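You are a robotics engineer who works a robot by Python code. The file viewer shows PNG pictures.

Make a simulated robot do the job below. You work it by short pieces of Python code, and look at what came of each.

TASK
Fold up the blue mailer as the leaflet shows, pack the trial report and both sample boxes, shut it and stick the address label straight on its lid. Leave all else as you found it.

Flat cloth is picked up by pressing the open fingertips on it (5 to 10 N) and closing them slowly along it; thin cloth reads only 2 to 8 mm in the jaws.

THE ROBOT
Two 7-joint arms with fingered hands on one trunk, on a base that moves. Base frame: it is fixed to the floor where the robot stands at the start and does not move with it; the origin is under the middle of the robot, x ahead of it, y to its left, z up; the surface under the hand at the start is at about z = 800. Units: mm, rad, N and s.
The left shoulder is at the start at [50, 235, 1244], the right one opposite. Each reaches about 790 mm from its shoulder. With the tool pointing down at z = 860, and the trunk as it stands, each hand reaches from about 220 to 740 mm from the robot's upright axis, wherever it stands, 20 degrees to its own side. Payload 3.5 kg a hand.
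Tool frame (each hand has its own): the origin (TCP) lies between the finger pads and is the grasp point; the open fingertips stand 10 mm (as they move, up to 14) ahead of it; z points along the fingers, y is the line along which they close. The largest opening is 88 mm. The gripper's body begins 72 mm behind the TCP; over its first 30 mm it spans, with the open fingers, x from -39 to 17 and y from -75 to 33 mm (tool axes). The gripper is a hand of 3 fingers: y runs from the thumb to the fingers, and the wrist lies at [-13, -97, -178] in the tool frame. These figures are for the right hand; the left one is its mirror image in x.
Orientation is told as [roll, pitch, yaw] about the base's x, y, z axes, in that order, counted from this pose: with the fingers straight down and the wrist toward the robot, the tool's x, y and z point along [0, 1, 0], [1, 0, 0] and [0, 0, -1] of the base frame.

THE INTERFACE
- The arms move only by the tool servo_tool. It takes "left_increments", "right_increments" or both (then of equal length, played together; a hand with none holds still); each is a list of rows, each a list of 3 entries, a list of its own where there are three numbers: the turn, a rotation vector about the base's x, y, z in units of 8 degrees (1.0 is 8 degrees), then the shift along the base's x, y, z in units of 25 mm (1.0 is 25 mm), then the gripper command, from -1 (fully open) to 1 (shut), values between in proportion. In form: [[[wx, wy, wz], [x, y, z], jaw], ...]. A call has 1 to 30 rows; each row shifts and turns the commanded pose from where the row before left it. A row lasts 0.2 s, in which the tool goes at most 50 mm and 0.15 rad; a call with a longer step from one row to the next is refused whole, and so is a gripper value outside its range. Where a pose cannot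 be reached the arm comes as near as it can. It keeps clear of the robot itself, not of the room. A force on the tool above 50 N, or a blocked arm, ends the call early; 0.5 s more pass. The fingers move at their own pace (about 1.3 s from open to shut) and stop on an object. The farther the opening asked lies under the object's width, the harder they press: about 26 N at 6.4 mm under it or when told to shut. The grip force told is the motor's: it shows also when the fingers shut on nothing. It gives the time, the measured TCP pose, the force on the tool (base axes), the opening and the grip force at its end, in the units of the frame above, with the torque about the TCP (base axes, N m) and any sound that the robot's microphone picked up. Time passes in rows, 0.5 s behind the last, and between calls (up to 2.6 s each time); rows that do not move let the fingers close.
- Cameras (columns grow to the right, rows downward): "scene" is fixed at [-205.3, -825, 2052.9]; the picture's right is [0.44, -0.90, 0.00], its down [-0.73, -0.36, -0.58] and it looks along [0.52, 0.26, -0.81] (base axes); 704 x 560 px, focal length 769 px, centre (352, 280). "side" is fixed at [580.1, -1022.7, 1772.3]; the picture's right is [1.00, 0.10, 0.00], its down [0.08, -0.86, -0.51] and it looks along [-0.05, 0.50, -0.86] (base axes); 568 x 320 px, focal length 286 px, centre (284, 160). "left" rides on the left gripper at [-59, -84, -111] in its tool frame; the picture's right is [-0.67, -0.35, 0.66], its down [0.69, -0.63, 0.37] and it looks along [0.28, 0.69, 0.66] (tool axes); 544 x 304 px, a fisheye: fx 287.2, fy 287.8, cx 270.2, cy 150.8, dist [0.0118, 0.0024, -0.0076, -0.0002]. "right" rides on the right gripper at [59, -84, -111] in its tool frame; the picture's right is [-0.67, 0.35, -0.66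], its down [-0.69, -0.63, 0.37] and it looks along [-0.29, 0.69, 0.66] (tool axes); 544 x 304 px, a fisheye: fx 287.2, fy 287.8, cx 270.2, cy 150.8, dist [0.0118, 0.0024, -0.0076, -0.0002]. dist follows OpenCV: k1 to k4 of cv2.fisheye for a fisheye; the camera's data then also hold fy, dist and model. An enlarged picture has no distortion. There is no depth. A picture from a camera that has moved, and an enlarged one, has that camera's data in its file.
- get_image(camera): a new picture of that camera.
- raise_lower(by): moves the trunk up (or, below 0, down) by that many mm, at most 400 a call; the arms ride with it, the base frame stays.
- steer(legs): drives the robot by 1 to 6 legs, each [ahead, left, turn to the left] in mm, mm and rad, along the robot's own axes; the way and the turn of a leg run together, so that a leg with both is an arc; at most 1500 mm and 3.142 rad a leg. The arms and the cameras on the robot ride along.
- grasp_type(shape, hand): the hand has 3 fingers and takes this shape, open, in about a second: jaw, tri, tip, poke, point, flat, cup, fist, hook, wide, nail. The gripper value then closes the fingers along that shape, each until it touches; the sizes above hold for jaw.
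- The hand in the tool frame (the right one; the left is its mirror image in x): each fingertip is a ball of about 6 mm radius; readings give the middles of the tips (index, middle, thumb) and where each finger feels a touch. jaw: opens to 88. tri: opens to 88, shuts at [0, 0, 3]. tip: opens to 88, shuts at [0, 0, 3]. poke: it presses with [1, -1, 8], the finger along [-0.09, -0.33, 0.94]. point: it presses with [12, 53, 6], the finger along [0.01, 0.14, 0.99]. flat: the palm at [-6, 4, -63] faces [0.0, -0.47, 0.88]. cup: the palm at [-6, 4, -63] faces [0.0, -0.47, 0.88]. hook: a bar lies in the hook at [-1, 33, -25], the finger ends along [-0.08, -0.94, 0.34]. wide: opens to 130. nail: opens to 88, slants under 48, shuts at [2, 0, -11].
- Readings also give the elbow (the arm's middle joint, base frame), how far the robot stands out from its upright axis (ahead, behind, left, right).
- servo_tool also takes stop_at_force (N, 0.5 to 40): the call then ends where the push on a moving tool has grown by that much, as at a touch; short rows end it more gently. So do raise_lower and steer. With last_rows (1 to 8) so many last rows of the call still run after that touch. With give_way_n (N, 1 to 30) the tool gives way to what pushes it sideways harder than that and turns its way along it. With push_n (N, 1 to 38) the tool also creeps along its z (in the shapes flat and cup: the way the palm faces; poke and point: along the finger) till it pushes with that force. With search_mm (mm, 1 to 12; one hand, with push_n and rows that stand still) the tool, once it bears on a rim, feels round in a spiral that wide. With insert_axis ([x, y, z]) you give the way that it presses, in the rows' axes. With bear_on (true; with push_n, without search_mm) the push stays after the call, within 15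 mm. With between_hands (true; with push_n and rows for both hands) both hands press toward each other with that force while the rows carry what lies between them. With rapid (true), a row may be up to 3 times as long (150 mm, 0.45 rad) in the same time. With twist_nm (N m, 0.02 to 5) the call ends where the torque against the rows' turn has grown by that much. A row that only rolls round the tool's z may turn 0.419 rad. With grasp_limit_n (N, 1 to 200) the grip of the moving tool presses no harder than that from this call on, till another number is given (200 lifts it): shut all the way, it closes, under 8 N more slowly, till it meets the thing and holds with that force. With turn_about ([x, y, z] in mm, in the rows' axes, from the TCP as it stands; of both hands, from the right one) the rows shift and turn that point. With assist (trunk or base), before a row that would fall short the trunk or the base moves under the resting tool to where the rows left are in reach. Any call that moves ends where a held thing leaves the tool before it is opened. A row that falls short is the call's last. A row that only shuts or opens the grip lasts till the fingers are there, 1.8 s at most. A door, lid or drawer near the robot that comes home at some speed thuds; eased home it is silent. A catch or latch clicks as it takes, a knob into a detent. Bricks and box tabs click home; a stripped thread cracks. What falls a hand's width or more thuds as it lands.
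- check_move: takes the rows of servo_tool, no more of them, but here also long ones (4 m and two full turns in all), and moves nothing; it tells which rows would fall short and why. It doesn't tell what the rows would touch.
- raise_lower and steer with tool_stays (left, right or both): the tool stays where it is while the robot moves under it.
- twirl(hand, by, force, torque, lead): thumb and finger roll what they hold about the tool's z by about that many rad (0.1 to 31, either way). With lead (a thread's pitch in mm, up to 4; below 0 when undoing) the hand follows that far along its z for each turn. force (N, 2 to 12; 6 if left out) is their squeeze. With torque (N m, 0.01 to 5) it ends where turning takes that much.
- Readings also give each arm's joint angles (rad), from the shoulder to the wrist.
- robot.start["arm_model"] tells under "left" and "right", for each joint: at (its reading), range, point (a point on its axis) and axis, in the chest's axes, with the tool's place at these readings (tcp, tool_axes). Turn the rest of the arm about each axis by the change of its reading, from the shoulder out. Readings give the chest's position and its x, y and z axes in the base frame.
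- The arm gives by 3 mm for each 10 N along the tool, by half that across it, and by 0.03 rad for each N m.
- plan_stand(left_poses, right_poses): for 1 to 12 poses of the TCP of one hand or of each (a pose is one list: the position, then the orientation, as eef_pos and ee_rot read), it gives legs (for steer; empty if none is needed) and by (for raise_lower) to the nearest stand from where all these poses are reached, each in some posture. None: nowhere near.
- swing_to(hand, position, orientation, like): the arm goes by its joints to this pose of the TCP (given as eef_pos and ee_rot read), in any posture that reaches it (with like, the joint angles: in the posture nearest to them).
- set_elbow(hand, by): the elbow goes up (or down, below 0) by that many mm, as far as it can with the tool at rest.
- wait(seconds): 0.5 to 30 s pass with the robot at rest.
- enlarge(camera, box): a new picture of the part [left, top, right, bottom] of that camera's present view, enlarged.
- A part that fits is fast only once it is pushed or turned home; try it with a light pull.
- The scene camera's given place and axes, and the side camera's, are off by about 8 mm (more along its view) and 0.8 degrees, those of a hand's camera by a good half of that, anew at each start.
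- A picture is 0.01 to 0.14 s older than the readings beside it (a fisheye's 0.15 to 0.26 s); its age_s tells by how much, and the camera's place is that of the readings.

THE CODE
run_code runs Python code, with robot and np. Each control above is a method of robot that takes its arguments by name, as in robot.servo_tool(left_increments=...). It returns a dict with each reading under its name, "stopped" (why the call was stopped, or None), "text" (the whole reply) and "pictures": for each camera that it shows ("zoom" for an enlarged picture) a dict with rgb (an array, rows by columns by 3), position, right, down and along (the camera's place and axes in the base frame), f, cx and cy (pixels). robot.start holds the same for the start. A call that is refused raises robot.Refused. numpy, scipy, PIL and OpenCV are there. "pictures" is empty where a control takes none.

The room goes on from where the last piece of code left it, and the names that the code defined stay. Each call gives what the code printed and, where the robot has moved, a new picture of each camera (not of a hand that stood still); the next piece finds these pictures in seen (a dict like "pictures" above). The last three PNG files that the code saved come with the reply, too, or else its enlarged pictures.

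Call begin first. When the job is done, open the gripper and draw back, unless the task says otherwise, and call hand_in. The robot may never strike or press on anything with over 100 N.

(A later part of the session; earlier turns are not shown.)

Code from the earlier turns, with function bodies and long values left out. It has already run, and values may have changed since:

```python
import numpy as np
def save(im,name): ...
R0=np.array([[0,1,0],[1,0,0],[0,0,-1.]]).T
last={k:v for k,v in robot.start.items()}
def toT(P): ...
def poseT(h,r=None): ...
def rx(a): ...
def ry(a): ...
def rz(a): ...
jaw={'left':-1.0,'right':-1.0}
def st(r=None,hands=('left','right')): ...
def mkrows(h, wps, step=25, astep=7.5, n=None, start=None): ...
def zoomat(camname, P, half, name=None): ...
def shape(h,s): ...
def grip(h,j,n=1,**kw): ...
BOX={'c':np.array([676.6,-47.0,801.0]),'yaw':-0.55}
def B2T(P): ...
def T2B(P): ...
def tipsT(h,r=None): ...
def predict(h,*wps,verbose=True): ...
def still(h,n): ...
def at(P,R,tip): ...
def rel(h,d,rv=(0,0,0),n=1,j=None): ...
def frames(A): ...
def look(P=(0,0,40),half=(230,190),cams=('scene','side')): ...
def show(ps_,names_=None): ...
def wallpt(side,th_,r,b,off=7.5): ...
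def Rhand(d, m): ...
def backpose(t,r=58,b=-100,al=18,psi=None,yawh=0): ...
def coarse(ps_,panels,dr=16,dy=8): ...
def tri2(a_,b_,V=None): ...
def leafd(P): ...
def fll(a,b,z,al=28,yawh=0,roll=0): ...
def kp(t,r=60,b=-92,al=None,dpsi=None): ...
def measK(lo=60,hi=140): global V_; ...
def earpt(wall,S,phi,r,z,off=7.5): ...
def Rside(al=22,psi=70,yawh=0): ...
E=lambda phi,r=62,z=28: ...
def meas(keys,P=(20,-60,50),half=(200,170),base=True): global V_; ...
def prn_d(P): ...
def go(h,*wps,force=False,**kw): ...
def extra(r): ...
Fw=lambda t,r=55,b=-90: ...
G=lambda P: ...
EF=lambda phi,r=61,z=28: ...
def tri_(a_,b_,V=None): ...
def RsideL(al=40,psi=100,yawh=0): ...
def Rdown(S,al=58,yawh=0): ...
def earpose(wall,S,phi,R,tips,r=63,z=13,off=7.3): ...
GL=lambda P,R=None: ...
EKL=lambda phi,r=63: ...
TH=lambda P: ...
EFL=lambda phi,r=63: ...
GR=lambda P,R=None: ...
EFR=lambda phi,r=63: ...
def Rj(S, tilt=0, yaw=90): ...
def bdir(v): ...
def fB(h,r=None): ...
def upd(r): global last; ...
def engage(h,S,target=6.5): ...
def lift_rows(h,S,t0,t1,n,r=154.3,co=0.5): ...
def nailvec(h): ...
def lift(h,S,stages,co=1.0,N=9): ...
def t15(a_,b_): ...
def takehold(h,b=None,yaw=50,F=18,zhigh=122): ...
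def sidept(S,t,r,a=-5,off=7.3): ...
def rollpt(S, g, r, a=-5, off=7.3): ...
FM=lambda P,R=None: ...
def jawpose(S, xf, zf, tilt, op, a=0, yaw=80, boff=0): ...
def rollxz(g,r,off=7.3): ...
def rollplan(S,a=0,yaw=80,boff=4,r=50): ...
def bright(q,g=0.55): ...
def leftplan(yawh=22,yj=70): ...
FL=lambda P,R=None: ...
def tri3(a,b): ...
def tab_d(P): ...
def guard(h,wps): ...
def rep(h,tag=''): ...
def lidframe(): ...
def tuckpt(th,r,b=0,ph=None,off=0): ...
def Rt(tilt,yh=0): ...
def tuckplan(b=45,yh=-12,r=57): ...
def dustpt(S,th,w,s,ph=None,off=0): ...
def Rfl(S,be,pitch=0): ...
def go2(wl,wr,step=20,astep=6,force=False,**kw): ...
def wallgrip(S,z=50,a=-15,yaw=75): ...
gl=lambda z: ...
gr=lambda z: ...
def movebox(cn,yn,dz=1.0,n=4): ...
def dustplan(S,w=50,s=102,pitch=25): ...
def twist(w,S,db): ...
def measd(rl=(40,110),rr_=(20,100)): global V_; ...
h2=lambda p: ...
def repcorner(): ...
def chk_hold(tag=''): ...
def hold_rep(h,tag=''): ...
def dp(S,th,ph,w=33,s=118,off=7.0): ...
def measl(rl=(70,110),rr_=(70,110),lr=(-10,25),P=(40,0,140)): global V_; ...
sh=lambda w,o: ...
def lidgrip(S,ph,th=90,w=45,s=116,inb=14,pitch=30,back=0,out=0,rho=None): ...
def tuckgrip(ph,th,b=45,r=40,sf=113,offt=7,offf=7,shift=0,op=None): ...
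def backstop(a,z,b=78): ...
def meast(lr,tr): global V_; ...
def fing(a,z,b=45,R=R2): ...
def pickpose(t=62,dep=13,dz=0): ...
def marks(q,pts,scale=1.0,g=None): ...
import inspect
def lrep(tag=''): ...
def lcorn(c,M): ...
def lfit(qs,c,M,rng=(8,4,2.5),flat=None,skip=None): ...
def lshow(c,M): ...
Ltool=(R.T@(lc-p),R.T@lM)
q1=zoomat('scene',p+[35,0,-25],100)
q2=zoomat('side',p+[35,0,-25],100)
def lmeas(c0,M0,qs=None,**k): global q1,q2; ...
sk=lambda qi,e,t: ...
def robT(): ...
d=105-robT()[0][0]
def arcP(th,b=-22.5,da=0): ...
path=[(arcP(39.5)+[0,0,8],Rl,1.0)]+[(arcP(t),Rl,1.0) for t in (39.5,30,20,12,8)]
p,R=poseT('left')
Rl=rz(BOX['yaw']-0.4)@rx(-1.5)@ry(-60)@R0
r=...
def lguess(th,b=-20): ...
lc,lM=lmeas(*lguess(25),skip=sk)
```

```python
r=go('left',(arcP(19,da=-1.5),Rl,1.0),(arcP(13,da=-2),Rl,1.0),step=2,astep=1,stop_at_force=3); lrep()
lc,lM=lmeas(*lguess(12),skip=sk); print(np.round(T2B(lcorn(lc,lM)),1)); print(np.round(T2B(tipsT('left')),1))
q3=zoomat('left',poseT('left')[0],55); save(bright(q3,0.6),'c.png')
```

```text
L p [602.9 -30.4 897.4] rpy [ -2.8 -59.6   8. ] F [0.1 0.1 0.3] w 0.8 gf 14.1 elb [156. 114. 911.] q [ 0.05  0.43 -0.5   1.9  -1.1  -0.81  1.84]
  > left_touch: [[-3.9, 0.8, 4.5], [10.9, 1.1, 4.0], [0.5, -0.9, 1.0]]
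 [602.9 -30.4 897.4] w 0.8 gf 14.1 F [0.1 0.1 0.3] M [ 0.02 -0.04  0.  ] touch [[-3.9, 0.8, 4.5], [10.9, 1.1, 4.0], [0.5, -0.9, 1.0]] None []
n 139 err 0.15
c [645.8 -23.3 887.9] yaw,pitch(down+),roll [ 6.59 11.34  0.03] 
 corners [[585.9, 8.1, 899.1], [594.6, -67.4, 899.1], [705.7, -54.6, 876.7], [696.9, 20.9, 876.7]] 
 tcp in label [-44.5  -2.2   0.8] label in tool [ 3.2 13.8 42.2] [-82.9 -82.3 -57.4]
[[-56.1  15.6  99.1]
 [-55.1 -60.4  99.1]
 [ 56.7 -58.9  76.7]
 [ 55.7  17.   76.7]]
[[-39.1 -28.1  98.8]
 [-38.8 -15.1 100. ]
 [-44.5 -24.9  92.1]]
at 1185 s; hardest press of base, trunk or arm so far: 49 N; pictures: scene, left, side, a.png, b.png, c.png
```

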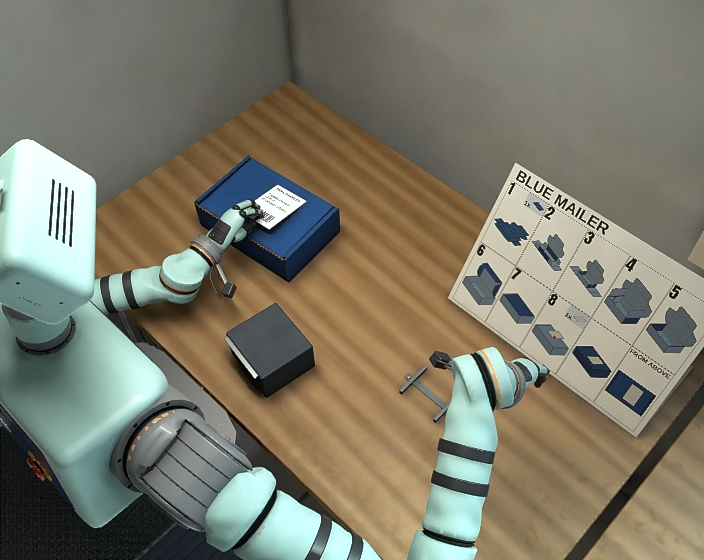

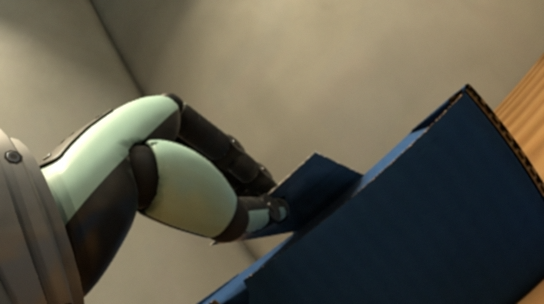

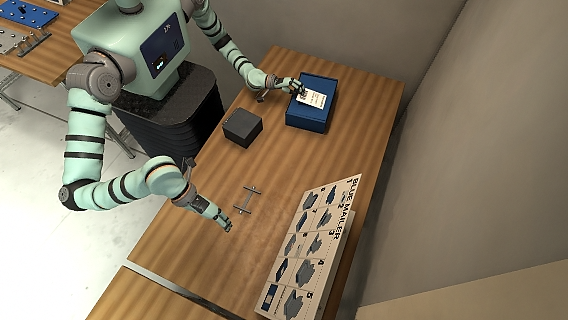

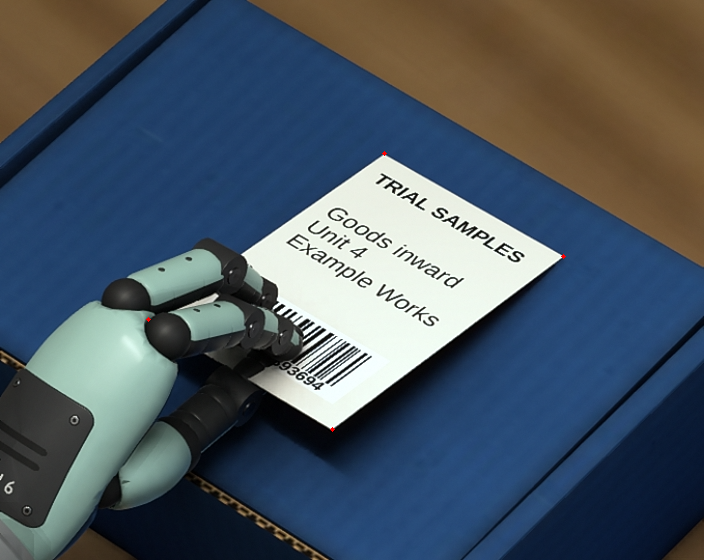

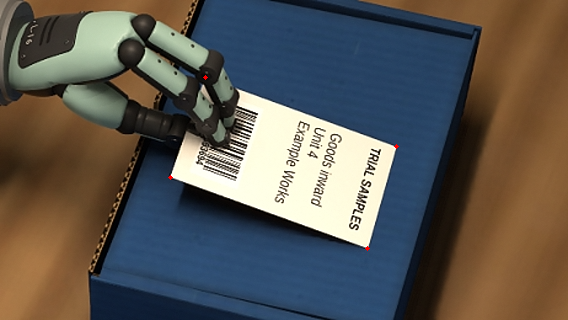

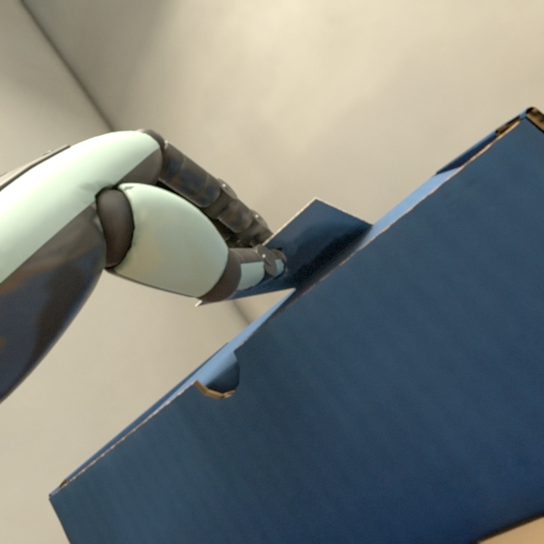

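```python
r=robot.servo_tool(left_increments=rel('left',rz(BOX['yaw'])@np.array([0,1.4,-3]),n=3)+still('left',2),stop_at_force=3); upd(r); lrep()
lc,lM=lmeas(*lguess(10),skip=sk); print(np.round(T2B(lcorn(lc,lM)),1)); print(np.round(T2B(tipsT('left')),1))
Pp=B2T(np.array([38,-20,90.]))
for yh in (45,60,75,90):
    for t in (0,15,30):
        Rr_=Rt(t,yh)
        w_=[(np.array([560,-450,1030.]),Rt(t/2,yh/3),1.0),(Pp+[-20,-120,110],Rr_,1.0),(Pp+[0,0,50],Rr_,1.0),(Pp,Rr_,1.0)]
        o=predict('right',*w_,verbose=False)
        print(yh,t,'err',[round(a[0],3) for a in o][-1],max(round(a[0],3) for a in o),'elb',np.round(o[-1][1]),'wr',np.round(o[-1][2]),np.round(o[-1][3],2) if len(o[-1])>3 else '',guard('right',w_))
```

```text
[603.2 -27.8 894.1] w 1.0 gf 13.8 F [-0.1  0.1  1.1] M [ 0.05 -0.06  0.03] touch [[-5.0, 0.7, 3.1], [9.4, 2.4, 5.6], [0.0, -0.8, 0.7]] None []
n 139 err 0.13
c [646.  -23.4 886.5] yaw,pitch(down+),roll [4.77 9.76 0.07] 
 corners [[586.9, 9.8, 896.2], [593.2, -66.0, 896.1], [705.1, -56.6, 876.8], [698.8, 19.1, 876.9]] 
 tcp in label [-43.6  -0.8   0.2] label in tool [ 0.5 15.1 40.9] [-82.8 -85.  -57.2]
[[-55.   17.2  96.2]
 [-56.4 -58.8  96.1]
 [ 55.9 -60.9  76.8]
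 [ 57.4  15.1  76.9]]
[[-39.1 -25.6  96.6]
 [-38.1 -12.5  96.7]
 [-42.9 -22.6  90.4]]
45 0 err 0.145 0.145 elb [ 415. -329. 1127.] wr [ 598. -121. 1051.] [ 1.5  -0.13 -1.41  0.53  1.65 -0.81  0.29] ['ik 0.145']
45 15 err 0.0 0.001 elb [ 397. -325. 1088.] wr [ 603. -131. 1040.] [ 1.29 -0.23 -0.69  0.5   0.96 -0.67  0.05] []
45 30 err 0.0 0.0 elb [ 387. -364. 1038.] wr [ 582. -157.  999.] [ 1.09 -0.13 -0.76  0.76  0.76 -0.4   0.07] []
60 0 err 0.212 0.212 elb [ 386. -283. 1133.] wr [ 611. -126. 1049.] [ 1.51 -0.32 -0.94  0.11  1.69 -0.92 -0.4 ] ['ik 0.212']
60 15 err 0.062 0.062 elb [ 403. -324. 1102.] wr [ 620. -150. 1033.] [ 1.35 -0.2  -0.81  0.37  1.59 -0.71 -0.55] ['ik 0.062']
60 30 err 0.001 0.001 elb [ 393. -336. 1069.] wr [ 622. -178.  999.] [ 1.2  -0.23 -0.38  0.42  1.56 -0.63 -1.02] []
75 0 err 0.221 0.221 elb [ 392. -285. 1148.] wr [ 620. -134. 1061.] [ 1.53 -0.33 -0.48  0.06  1.38 -1.04 -0.68] ['ik 0.221']
75 15 err 0.2 0.2 elb [ 397. -303. 1122.] wr [ 627. -160. 1025.] [ 1.43 -0.28 -0.61  0.12  1.86 -0.96 -1.01] ['ik 0.200']
75 30 err 0.134 0.134 elb [ 393. -343. 1063.] wr [ 624. -185.  998.] [ 1.17 -0.21 -0.38  0.47  1.74 -0.93 -1.1 ] ['ik 0.134']
90 0 err 0.277 0.277 elb [ 408. -303. 1162.] wr [ 642. -154. 1088.] [ 1.56 -0.28 -0.    0.09  1.05 -1.22 -0.84] ['ik 0.277']
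90 15 err 0.208 0.208 elb [ 399. -325. 1093.] wr [ 646. -181. 1062.] [ 1.29 -0.29  0.1   0.46  1.13 -1.35 -0.86] ['ik 0.208']
90 30 err 0.198 0.198 elb [ 396. -333. 1077.] wr [ 647. -202. 1029.] [ 1.22 -0.29  0.19  0.46  1.35 -1.34 -1.08] ['ik 0.198']
at 1186 s; hardest press of base, trunk or arm so far: 49 N; pictures: scene, side, a.png, b.png
```

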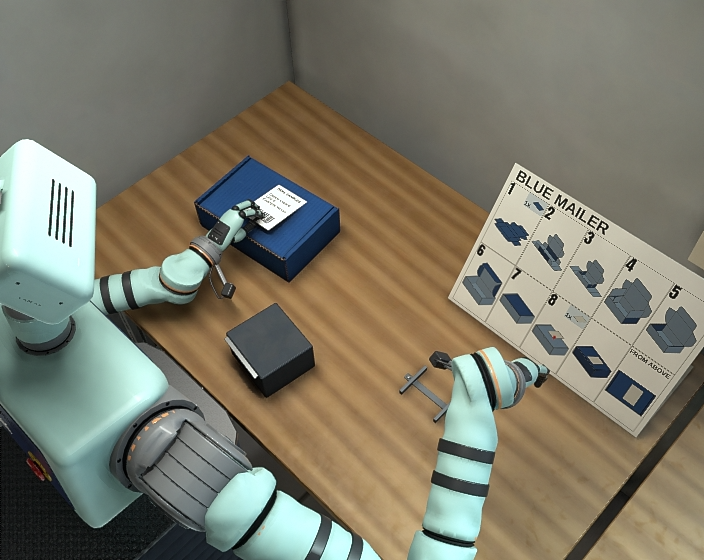

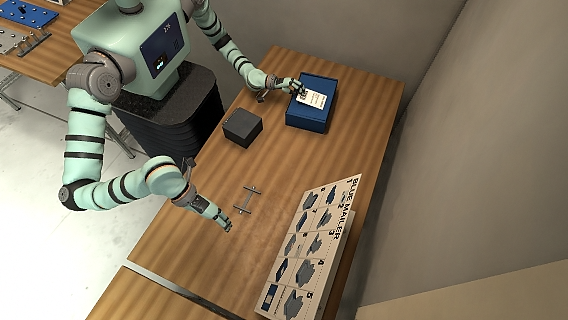

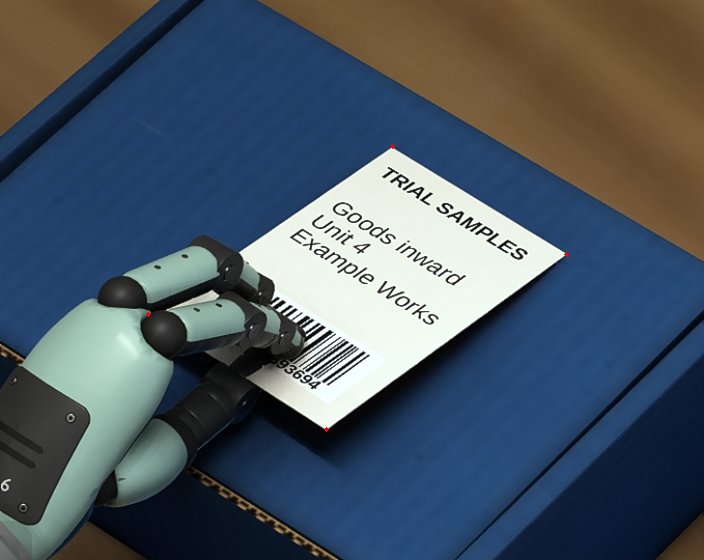

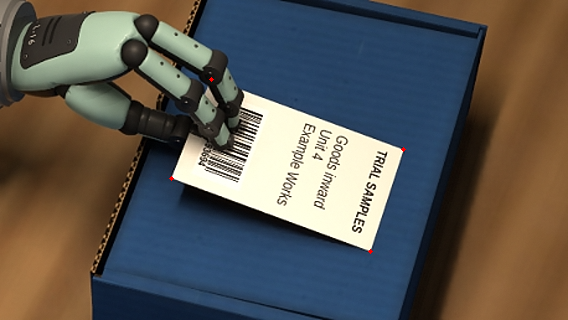

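```python
shape('poke','right') if shape.__code__.co_varnames[0]!='h' else shape('right','poke')
print(last['right_shape'],last['right_fingertips'],jaw)
PK=np.array([1,-1,8.])
Rp=Rt(28,57)
def pk(a,b,z,R=None): 
    R=Rp if R is None else R
    return (at(B2T(np.array([a,b,z])),R,PK),R,jaw['right'])
w_=[(np.array([590,-450,1020.]),Rt(14,20),jaw['right']),(np.array([650,-170,990.]),Rt(25,50),jaw['right']),pk(38,-22,125),pk(38,-22,78)]
predict('right',*w_,verbose=True); print(guard('right',w_))
rows=mkrows('right',w_,60,15)
r=robot.check_move(right_increments=rows); print(r['text'][:1200])
```

```text
right poke [[0.8, 4.3, 4.6], [-8.0, -2.4, -33.8], [11.0, 1.6, -32.1]] 0.0
  > left_touch: [[-3.6, 0.7, 3.7], [8.8, 1.6, 6.5], [-0.1, -1.1, -0.4]]
poke [[0.8, 4.3, 4.6], [-8.0, -2.4, -33.8], [11.0, 1.6, -32.1]] {'left': 1.0, 'right': -1.0}
right err 0.000 elbow [ 287. -674. 1016.] wrist [ 471. -518. 1172.] q [ 0.51  0.81 -0.15  2.17  1.31 -1.6   0.78]
right err 0.000 elbow [ 382. -498. 1002.] wrist [ 567. -309. 1113.] q [ 0.87  0.26 -0.52  1.59  1.11 -1.14  0.19]
right err 0.000 elbow [ 401. -367. 1057.] wrist [ 615. -176. 1047.] q [ 1.15 -0.12 -0.57  0.76  1.26 -0.67 -0.44]
right err 0.000 elbow [ 392. -348. 1058.] wrist [ 615. -176. 1000.] q [ 1.16 -0.19 -0.52  0.54  1.43 -0.58 -0.78]
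[]
every row is in reach
right fingertips at the last pose, as now bent (base frame): [[650.0, -213.0, 883.0], [640.0, -237.0, 914.0], [630.0, -219.0, 914.0]]
at 1188 s; hardest press of base, trunk or arm so far: 49 N; pictures: scene, right, side
```

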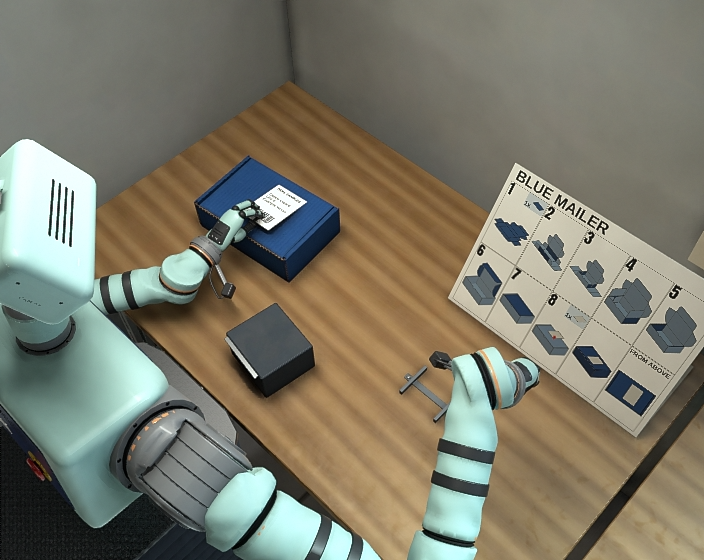

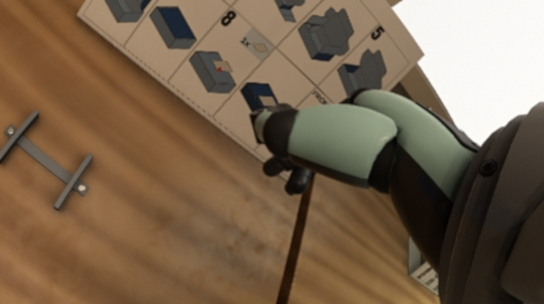

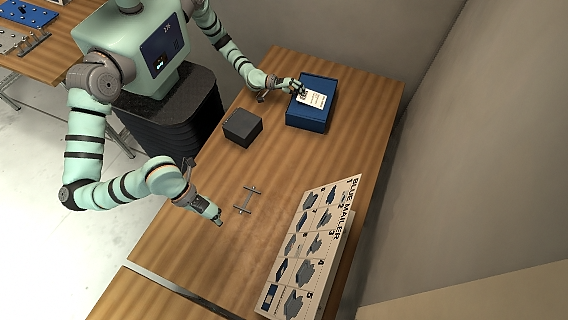

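```python
r=go('right',w_[0],w_[1],step=25,astep=5); lrep('L')
r=go('right',w_[2],step=12,astep=3); lrep('L')
print(last['right_fingertips'],np.round(T2B(tipsT('right')),1))
lc,lM=lmeas(*lguess(10),skip=sk); print(np.round(T2B(lcorn(lc,lM)),1))
```

```text
R p [ 651.  -165.9  991.9] rpy [ -0.3 -25.   56. ] F [-0.3 -0.2 -0.2] w 0.0 gf 0.0 elb [ 383. -500.  999.] q [ 0.87  0.26 -0.53  1.59  1.11 -1.13  0.2 ]
  > left_touch: [[-4.1, 1.1, 3.8], [11.0, 2.2, 5.5], [-0.2, -1.2, -0.4]]
L [602.4 -27.5 895.7] w 0.5 gf 13.9 F [ 0.3 -0.1  0.1] M [ 0.   -0.07  0.01] touch [[-4.1, 1.1, 3.8], [11.0, 2.2, 5.5], [-0.2, -1.2, -0.4]] None []
R p [684.2 -24.6 930.5] rpy [  0.2 -28.1  62.7] F [ 0.2 -0.4  1.1] w 0.0 gf 0.0 elb [ 411. -386. 1068.] q [ 1.2  -0.03 -0.8   0.78  1.41 -0.56 -0.39]
  > left_touch: [[-5.2, 1.4, 3.8], [11.0, 1.7, 6.3], [-1.0, -1.1, 0.0]]
L [602.4 -27.2 895.5] w 0.7 gf 13.8 F [-0.   0.1  0.7] M [ 0.05 -0.08 -0.04] touch [[-5.2, 1.4, 3.8], [11.0, 1.7, 6.3], [-1.0, -1.1, 0.0]] None []
[[2.1, 0.8, 2.4], [-7.1, -3.6, -40.1], [5.4, -2.7, -35.3]] [[ 37.6 -24.3 128.8]
 [ 32.3 -49.4 164.1]
 [ 23.5 -40.  160.4]]
n 35 err 0.07
c [646.  -22.1 885.8] yaw,pitch(down+),roll [4.45 9.53 0.07] 
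 corners [[587.1, 11.4, 895.3], [592.9, -64.4, 895.2], [705.0, -55.7, 876.3], [699.1, 20.1, 876.4]] 
 tcp in label [-44.9  -1.7   2.3] label in tool [ 1.1 13.8 42.8] [-82.6 -85.5 -57.2]
[[-54.6  18.8  95.3]
 [-56.5 -57.2  95.2]
 [ 55.9 -59.9  76.3]
 [ 57.8  16.   76.4]]
at 1196 s; hardest press of base, trunk or arm so far: 49 N; pictures: scene, right, side, a.png, b.png
```

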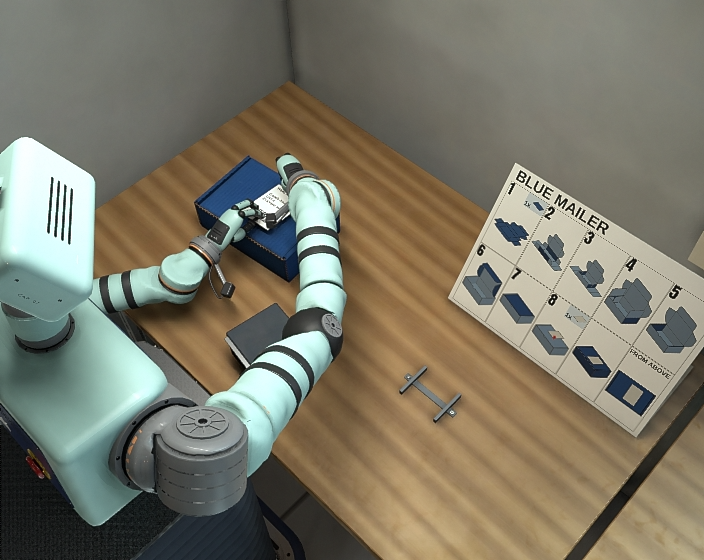

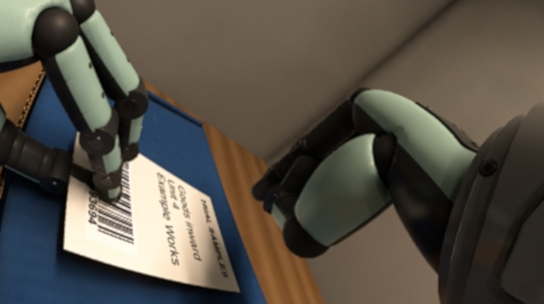

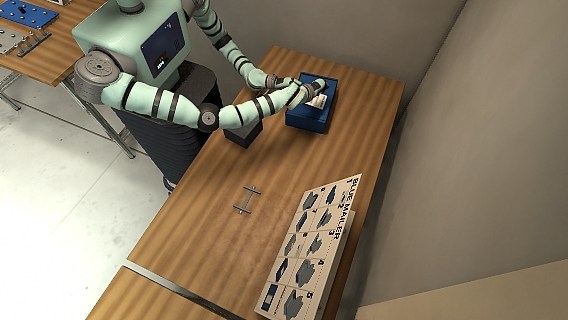

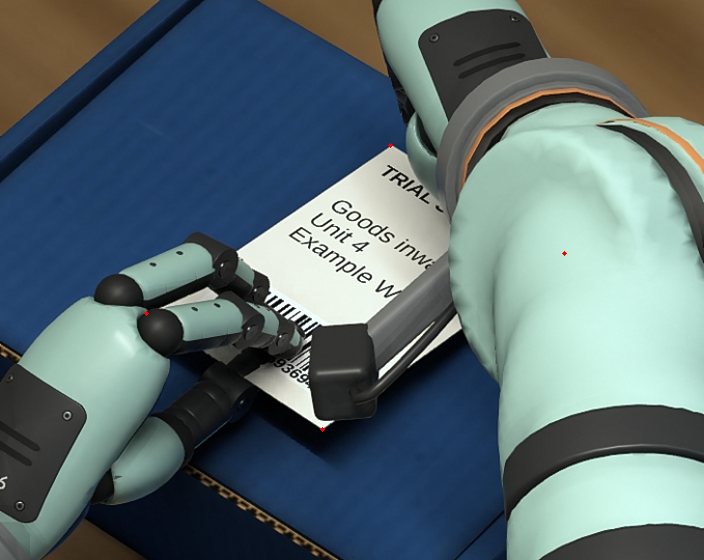

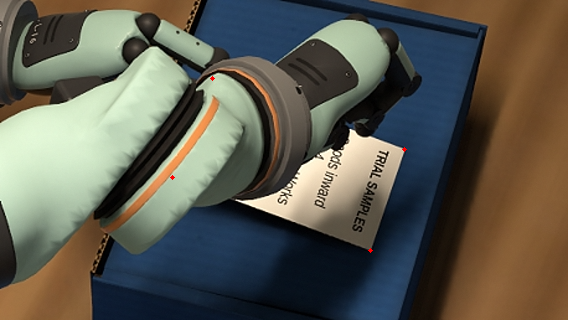

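```python
r=robot.servo_tool(left_increments=rel('left',rz(BOX['yaw'])@np.array([0,-1.5,-0.5]),n=3)+still('left',2),stop_at_force=3); upd(r); lrep()
lc,lM=lmeas(lc,lM,skip=sk,rng=(5,3,2)); print(np.round(T2B(lcorn(lc,lM)),1))
```

```text
[601.6 -30.7 894.3] w 1.3 gf 13.8 F [ 0.3 -0.1  0.5] M [ 0.03 -0.09  0.02] touch [[-4.8, 0.7, 3.9], [12.2, 2.9, 6.8], [-0.4, -0.5, -1.1]] None []
n 39 err 0.06
c [647.6 -24.7 885.7] yaw,pitch(down+),roll [ 5.41  8.35 -0.13] 
 corners [[587.9, 7.8, 893.9], [595.1, -67.8, 894.0], [707.4, -57.2, 877.5], [700.2, 18.4, 877.3]] 
 tcp in label [-47.1  -1.7   1.8] label in tool [ 1.7 15.9 44.4] [-84.1 -85.5 -56.4]
[[-54.1  15.1  93.9]
 [-54.7 -60.9  94. ]
 [ 58.1 -61.7  77.5]
 [ 58.6  14.3  77.3]]
at 1198 s; hardest press of base, trunk or arm so far: 49 N; pictures: scene, left, side, a.png, b.png
```

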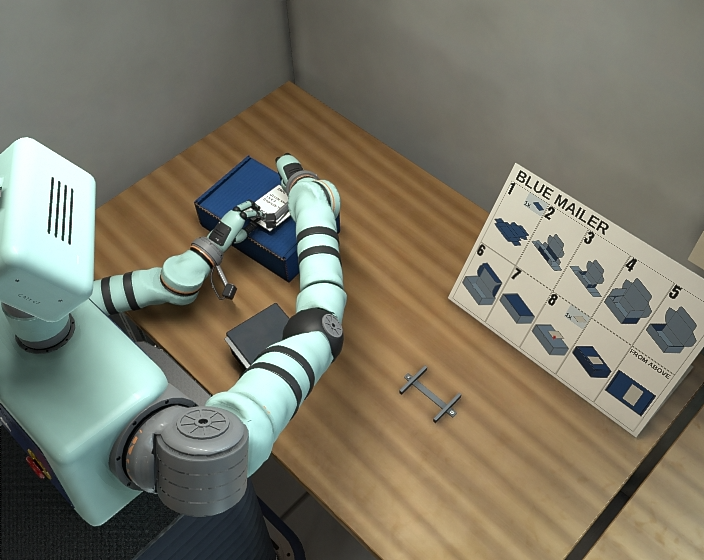

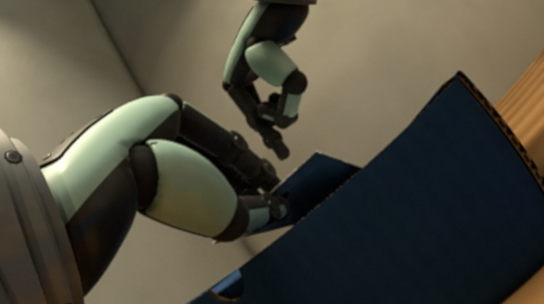

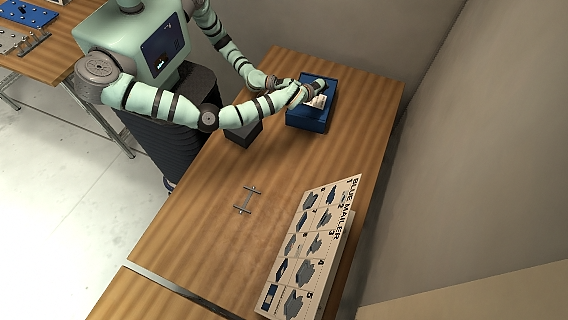

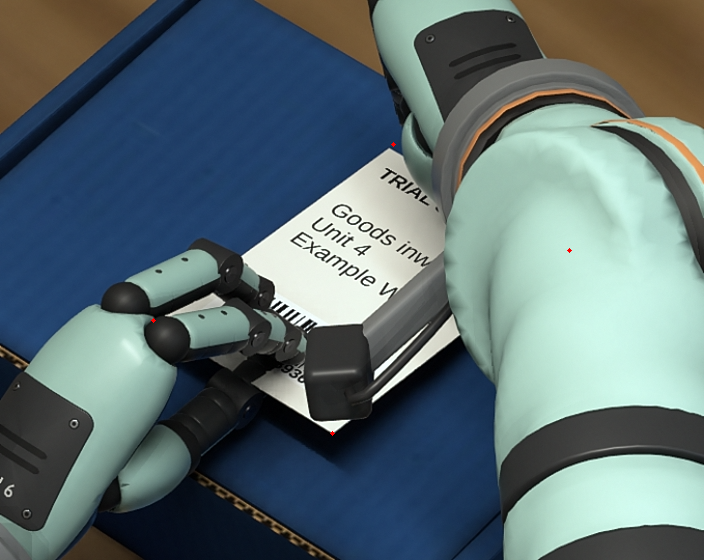

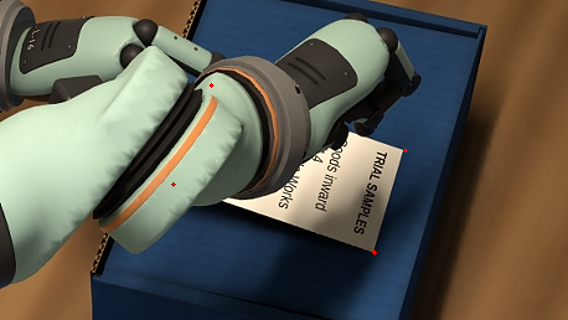

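```python
src=inspect.getsource(lfit).replace("if dv[k]<70 or v[k]<190: continue","if dv[k]<60 or v[k]<90 or (q.get('model')!='fisheye' and not bluey(q,pts[min(k+12,len(pts)-1)])): continue")
def bluey(q,x):
    c=q['rgb'][int(round(x[1])),int(round(x[0]))].astype(float); return (c[2]>c[0]+8 and c[2]>=c[1]) or c.max()<35
exec(src)
lc,lM=lmeas(lc-[1.5,0,0],lM,qs=[q1,q2],rng=(5,3,2)); print(np.round(T2B(lcorn(lc,lM)),1))
```

```text
n 77 err 0.12
c [646.7 -24.8 885.9] yaw,pitch(down+),roll [ 6.02  9.17 -0.02] 
 corners [[586.7, 7.1, 894.9], [594.7, -68.5, 895.0], [706.6, -56.7, 876.8], [698.6, 18.9, 876.8]] 
 tcp in label [-46.2  -1.1   1.1] label in tool [ 1.6 15.6 43.5] [-83.9 -84.4 -56.5]
[[-55.4  14.5  94.9]
 [-55.2 -61.5  95. ]
 [ 57.4 -61.1  76.8]
 [ 57.1  14.9  76.8]]
at 1198 s; hardest press of base, trunk or arm so far: 49 N; pictures: a.png, b.png
```

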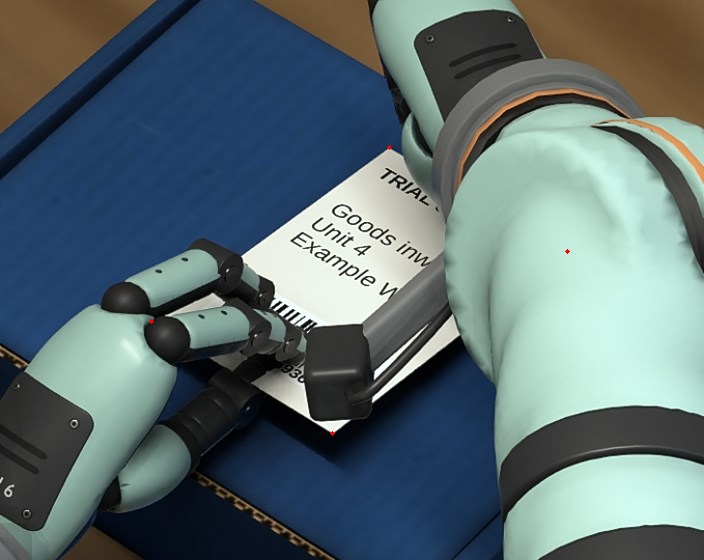

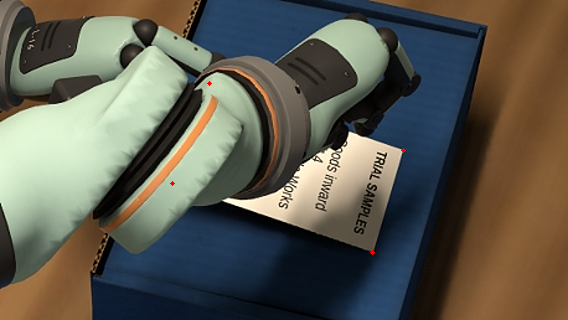

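```python
r=go('right',pk(38,-22,90),step=6,astep=3); rep('right'); lrep()
r=go('right',pk(38,-22,74),step=1.5,stop_at_force=1.5); rep('right'); lrep()
r=robot.servo_tool(right_increments=still('right',8),push_n=3.5,bear_on=True); upd(r); rep('right'); lrep(); print(r['stopped']); extra(r)
lc,lM=lmeas(lc,lM,rng=(5,3,2)); print(np.round(T2B(lcorn(lc,lM)),1))
```

```text
R p [682.1 -22.2 900.3] rpy [  0.2 -28.1  62.7] F [-0.1  0.6 -0.6] w 0.0 gf 0.0 elb [ 412. -375. 1070.] q [ 1.23 -0.05 -0.94  0.65  1.67 -0.43 -0.61]
  > left_touch: [[-4.6, 1.4, 3.8], [11.6, 2.9, 7.0], [0.5, -1.2, -0.8]]
 [-0.   0.6 -0.6] [0.4 0.4 0.7] w 0.0 gf 0.0 [[36.0, -22.0, 99.0], [31.0, -47.0, 134.0], [22.0, -37.0, 130.0]] []
 [601.4 -31.1 894.3] w 1.0 gf 13.9 F [0.4 0.4 0.7] M [ 0.01 -0.08  0.02] touch [[-4.6, 1.4, 3.8], [11.6, 2.9, 7.0], [0.5, -1.2, -0.8]] None []
R p [681.9 -22.5 887.4] rpy [ -0.1 -28.   63.1] F [-0.4 -0.5  1.4] w 0.0 gf 0.0 elb [ 413. -370. 1079.] q [ 1.28 -0.04 -1.13  0.59  2.   -0.36 -0.81]
STOPPED stopped in row 10 (right hand): the force on the tool changed by as much as was asked; the commanded pose now lies on the row's line, as far along as the tool got
  > left_touch: [[-5.3, 1.3, 4.4], [11.4, 1.2, 7.3], [-0.7, -0.9, -0.1]]
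  > right_touch: [[2.4, -2.6, 6.7], -, -]
 [-0.4 -0.5  1.4] [-0.3 -0.1  0.9] w 0.0 gf 0.0 [[36.0, -22.0, 86.0], [30.0, -47.0, 121.0], [21.0, -38.0, 117.0]] []
 [601.4 -31.1 894.3] w 1.8 gf 14.3 F [-0.3 -0.1  0.9] M [ 0.04 -0.08 -0.01] touch [[-5.3, 1.3, 4.4], [11.4, 1.2, 7.3], [-0.7, -0.9, -0.1]] stopped in row 10 (right hand): the force on the tool changed by as much as was asked; the commanded pose now lies on the row's line, as far along as the tool got []
 [-0.3  0.   3. ] [ 0.4  0.  -0.1] w 0.0 gf 0.0 [[36.0, -22.0, 85.0], [31.0, -47.0, 121.0], [22.0, -38.0, 117.0]] []
 [601.4 -31.2 894.3] w 1.8 gf 13.8 F [ 0.4  0.  -0.1] M [ 0.03 -0.05  0.02] touch [[-4.8, 0.8, 4.0], [12.3, 1.9, 5.6], [-0.2, -1.3, 0.1]] None []
None
  > left_touch: [[-4.8, 0.8, 4.0], [12.3, 1.9, 5.6], [-0.2, -1.3, 0.1]]
  > right_touch: [[2.1, -0.1, 7.1], -, -]
n 65 err 0.16
c [646.2 -25.8 886.1] yaw,pitch(down+),roll [5.99 9.25 0.01] 
 corners [[586.3, 6.1, 895.2], [594.2, -69.4, 895.2], [706.1, -57.7, 876.9], [698.2, 17.9, 876.9]] 
 tcp in label [-45.9  -0.7   0.9] label in tool [ 1.6 15.7 43.1] [-84.2 -83.9 -56.2]
[[-55.9  13.6  95.2]
 [-55.7 -62.4  95.2]
 [ 56.8 -62.1  76.9]
 [ 56.6  13.9  76.9]]
at 1204 s; hardest press of base, trunk or arm so far: 49 N; pictures: scene, right, side, a.png, b.png
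```

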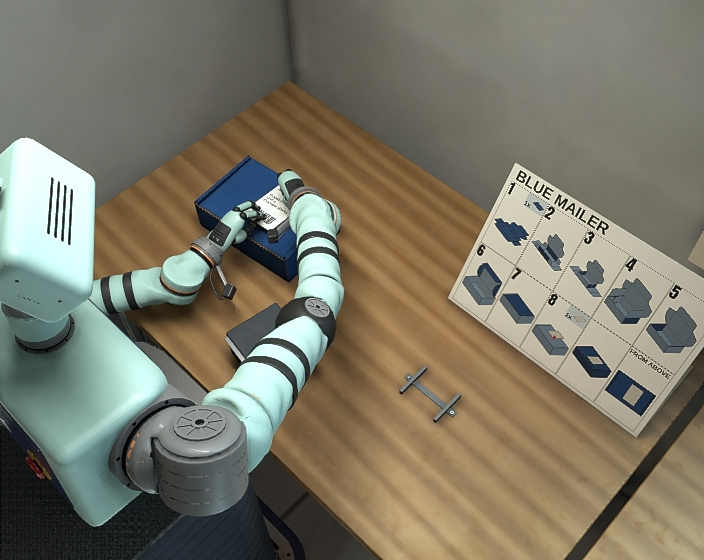

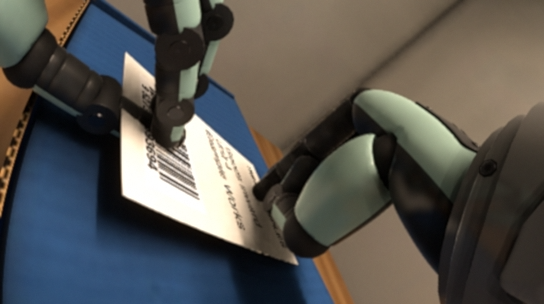

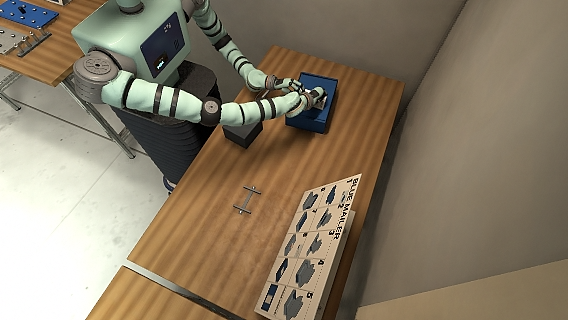

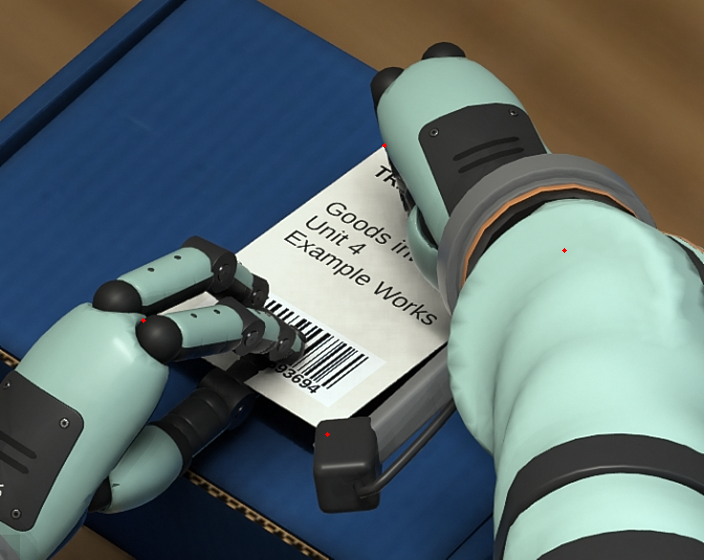

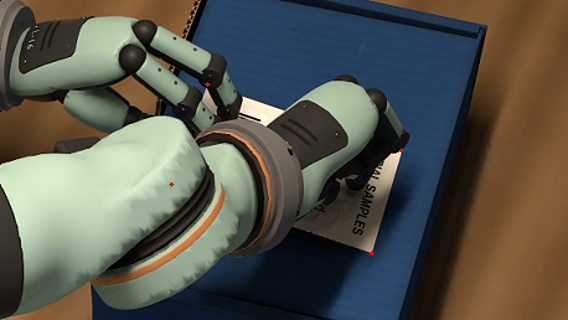

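```python
r=grip('left',0.8,n=3); jaw['left']=0.8; lrep('open'); rep('right'); print(np.round(T2B(tipsT('left')),1))
for k in range(3):
    r=robot.servo_tool(left_increments=rel('left',rz(BOX['yaw'])@np.array([-8,0,0]),n=4)+still('left',2),stop_at_force=3); upd(r); lrep(k); print('   R',np.round(fB('right'),1),np.round(T2B(tipsT('right')[0]),1),np.round(T2B(tipsT('left')[2]),1))
    if r['stopped']: break
q1=zoomat('scene',lc,90,'a.png'); q2=zoomat('side',lc,90,'b.png')
```

```text
L p [601.4 -31.2 894.1] rpy [ -3.  -59.6   7.5] F [ 0.4  0.4 -0.5] w 8.0 gf 0.2 elb [156. 116. 913.] q [ 0.05  0.43 -0.5   1.89 -1.13 -0.8   1.86]
  > left_touch: [-, -, [0.2, -2.9, -1.0]]
  > right_touch: [[3.0, -0.7, 7.1], -, -]
open [601.4 -31.2 894.1] w 8.0 gf 0.2 F [ 0.2  0.1 -0.6] M [ 0.   -0.01  0.  ] touch [None, None, [0.2, -2.9, -1.0]] None []
 [-0.1 -0.3  3.3] [ 0.3  0.1 -0.6] w 0.0 gf 0.0 [[37.0, -23.0, 85.0], [31.0, -48.0, 121.0], [22.0, -38.0, 117.0]] []
[[-37.7 -30.3  99.6]
 [-38.4 -14.8  99.4]
 [-47.  -24.8  85.5]]
0 [595.1 -32.1 893.4] w 8.0 gf 0.0 F [ 0.1 -0.2 -0.6] M [-0.05 -0.    0.03] touch [None, None, [0.1, -1.6, -1.0]] None []
   R [0.3 0.1 3.2] [ 36.6 -21.9  85.8] [-53.8 -25.2  85.8]
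1 [587.2 -33.3 894.1] w 8.3 gf 0.0 F [ 0.1  0.1 -1.1] M [ 0.01 -0.01 -0.03] touch [None, None, [0.3, -3.4, -1.4]] None []
   R [1.5 1.  5.4] [ 29.8 -27.4  85.9] [-61.9 -25.7  86.5]
2 [579.6 -33.1 893.7] w 9.8 gf 0.0 F [ 0.2  0.3 -0. ] M [ 0.01 -0.02  0.01] touch None None []
   R [0.  0.  0.1] [ 35.5 -23.3  82.6] [-70.6 -25.   85. ]
at 1211 s; hardest press of base, trunk or arm so far: 49 N; pictures: scene, right, left, side, a.png, b.png
```

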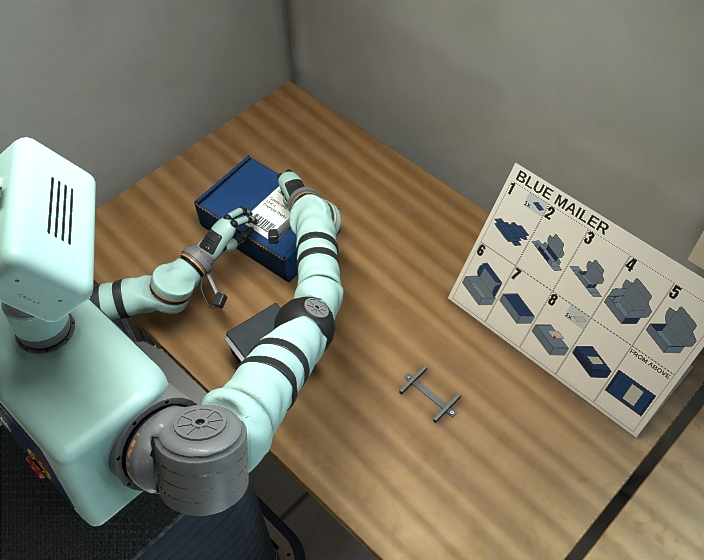

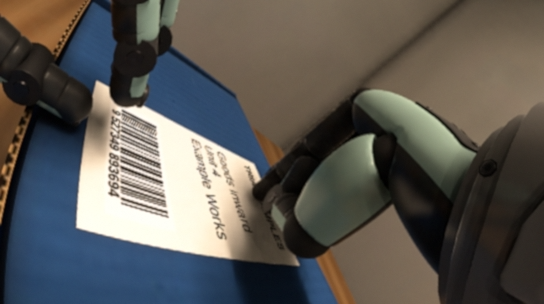

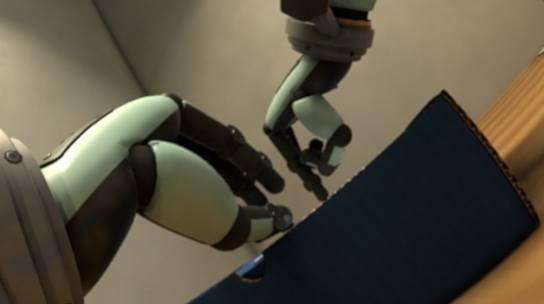

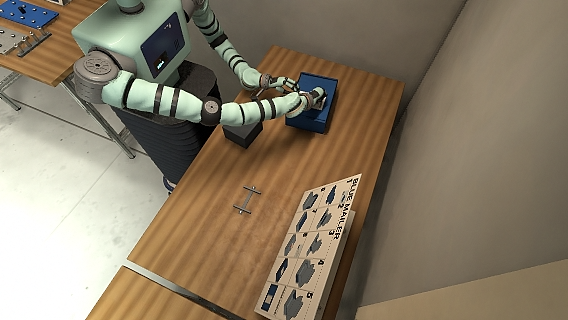

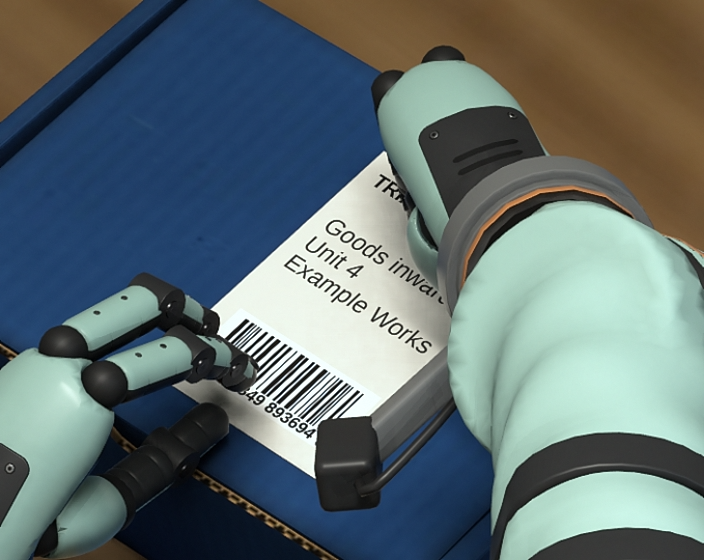

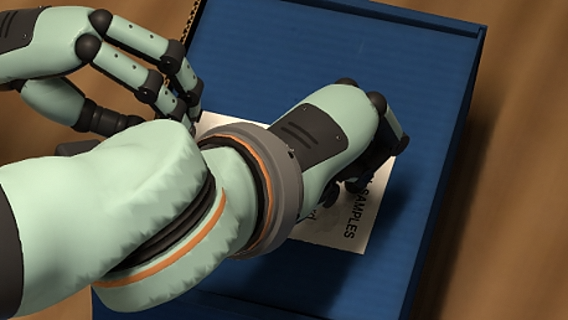

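```python
c0=B2T(np.array([-4,-25,75.5])); M0=rz(BOX['yaw']+1)
lc,lM=lmeas(c0,M0,qs=[q1,q2],rng=(10,5,3,2)); print(np.round(T2B(lcorn(lc,lM)),1))
rep('right'); print(last.get('right_touch'))
```

```text
n 59 err 0.16
c [642.4 -26.2 874.3] yaw,pitch(down+),roll [ 4.85 -1.13 -0.19] 
 corners [[582.4, 6.9, 873.0], [588.9, -68.9, 873.3], [702.4, -59.2, 875.5], [696.0, 16.5, 875.2]] 
 tcp in label [-62.8  -1.7  20.7] label in tool [ 1.8 15.1 64.4] [-90.6 -92.2 -50.5]
[[-59.7  14.8  73. ]
 [-61.  -61.2  73.3]
 [ 53.  -63.2  75.5]
 [ 54.3  12.8  75.2]]
 [0.  0.  0.1] [ 0.2  0.3 -0. ] w 0.0 gf 0.0 [[36.0, -23.0, 83.0], [31.0, -48.0, 118.0], [22.0, -39.0, 114.0]] []
[[2.4, 0.4, 7.5], None, None]
at 1211 s; hardest press of base, trunk or arm so far: 49 N; pictures: a.png, b.png
```

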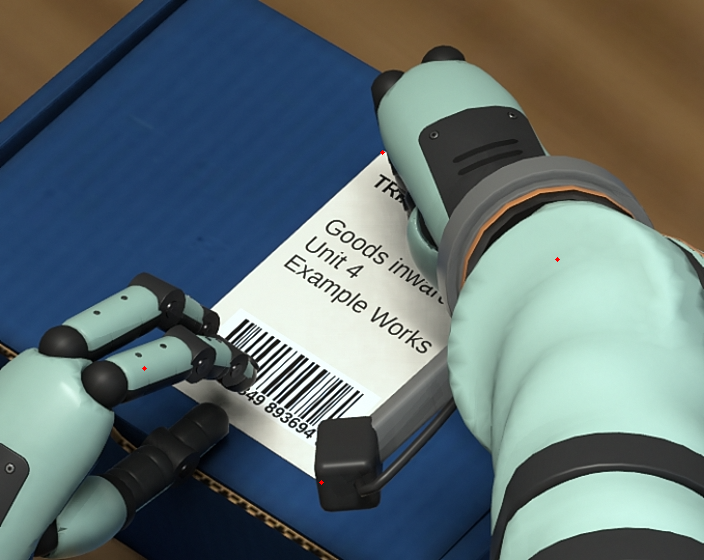

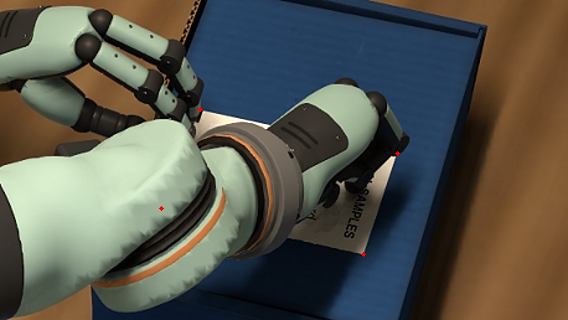

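```python
p,R=poseT('left')
r=go('left',(p+[-15,0,6],R,0.8),(p+[-40,20,60],R,0.0),step=8); rep('left')
r=robot.servo_tool(right_increments=still('right',10),push_n=6); upd(r); rep('right'); print(np.round(T2B(tipsT('right')[0]),1),r['stopped']); extra(r)
p,R=poseT('right')
r=go('right',(p+[0,0,25],R,jaw['right']),step=5); rep('right')
r=go('right',(np.array([610,-250,1000.]),Rt(22,35),jaw['right']),step=20,astep=4)
lc,lM=lmeas(lc,lM,rng=(5,3,2)); print(np.round(T2B(lcorn(lc,lM)),1))
```

```text
L p [538.  -14.  954.9] rpy [ -3.  -59.5   7.6] F [ 0.1  0.3 -1.3] w 44.1 gf 0.1 elb [100. 146. 925.] q [-0.12  0.52 -0.46  2.25 -0.92 -0.86  1.62]
  > right_touch: [[1.8, -0.1, 6.9], -, -]
 [ 0.1  0.3 -1.3] [0.8 0.7 3.4] w 44.1 gf 0.1 [[-89.0, -6.0, 178.0], [-90.0, 8.0, 178.0], [-119.0, -1.0, 129.0]] []
 [ 0.4 -0.4  5.6] [ 0.  -0.  -0.1] w 0.0 gf 0.2 [[36.0, -22.0, 81.0], [31.0, -46.0, 116.0], [22.0, -37.0, 112.0]] []
[ 36.1 -22.3  80.5] None
  > right_touch: [[3.1, -0.2, 7.2], -, -]
R p [683.2 -23.2 905.4] rpy [ -0.1 -27.8  63.1] F [ 0.3 -0.6 -0.3] w 0.0 gf 0.1 elb [ 424. -381. 1095.] q [ 1.34  0.01 -1.25  0.66  2.03 -0.31 -0.7 ]
 [ 0.2 -0.7 -0.3] [0.3 0.1 0.5] w 0.0 gf 0.1 [[38.0, -22.0, 103.0], [32.0, -48.0, 139.0], [23.0, -38.0, 135.0]] []
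R p [ 608.6 -251.1  999.6] rpy [  0.3 -22.1  40.9] F [0.7 0.  0.1] w 0.0 gf 0.0 elb [ 415. -475. 1384.] q [ 2.27  0.56 -2.52  1.99  2.56  0.74 -0.44]
n 192 err 0.19
c [642.3 -27.  875.2] yaw,pitch(down+),roll [ 4.74 -1.73  0.05] 
 corners [[582.4, 6.2, 873.6], [588.7, -69.6, 873.5], [702.3, -60.2, 876.9], [696.0, 15.6, 877.0]] 
 tcp in label [-100.4   21.3   82.4] label in tool [-19.8 -17.1 129. ] [-90.8 -92.8 -49.8]
[[-59.8  14.   73.6]
 [-61.2 -62.   73.5]
 [ 52.7 -64.2  76.9]
 [ 54.2  11.8  77. ]]
at 1221 s; hardest press of base, trunk or arm so far: 49 N; pictures: scene, right, left, side, a.png, b.png
```

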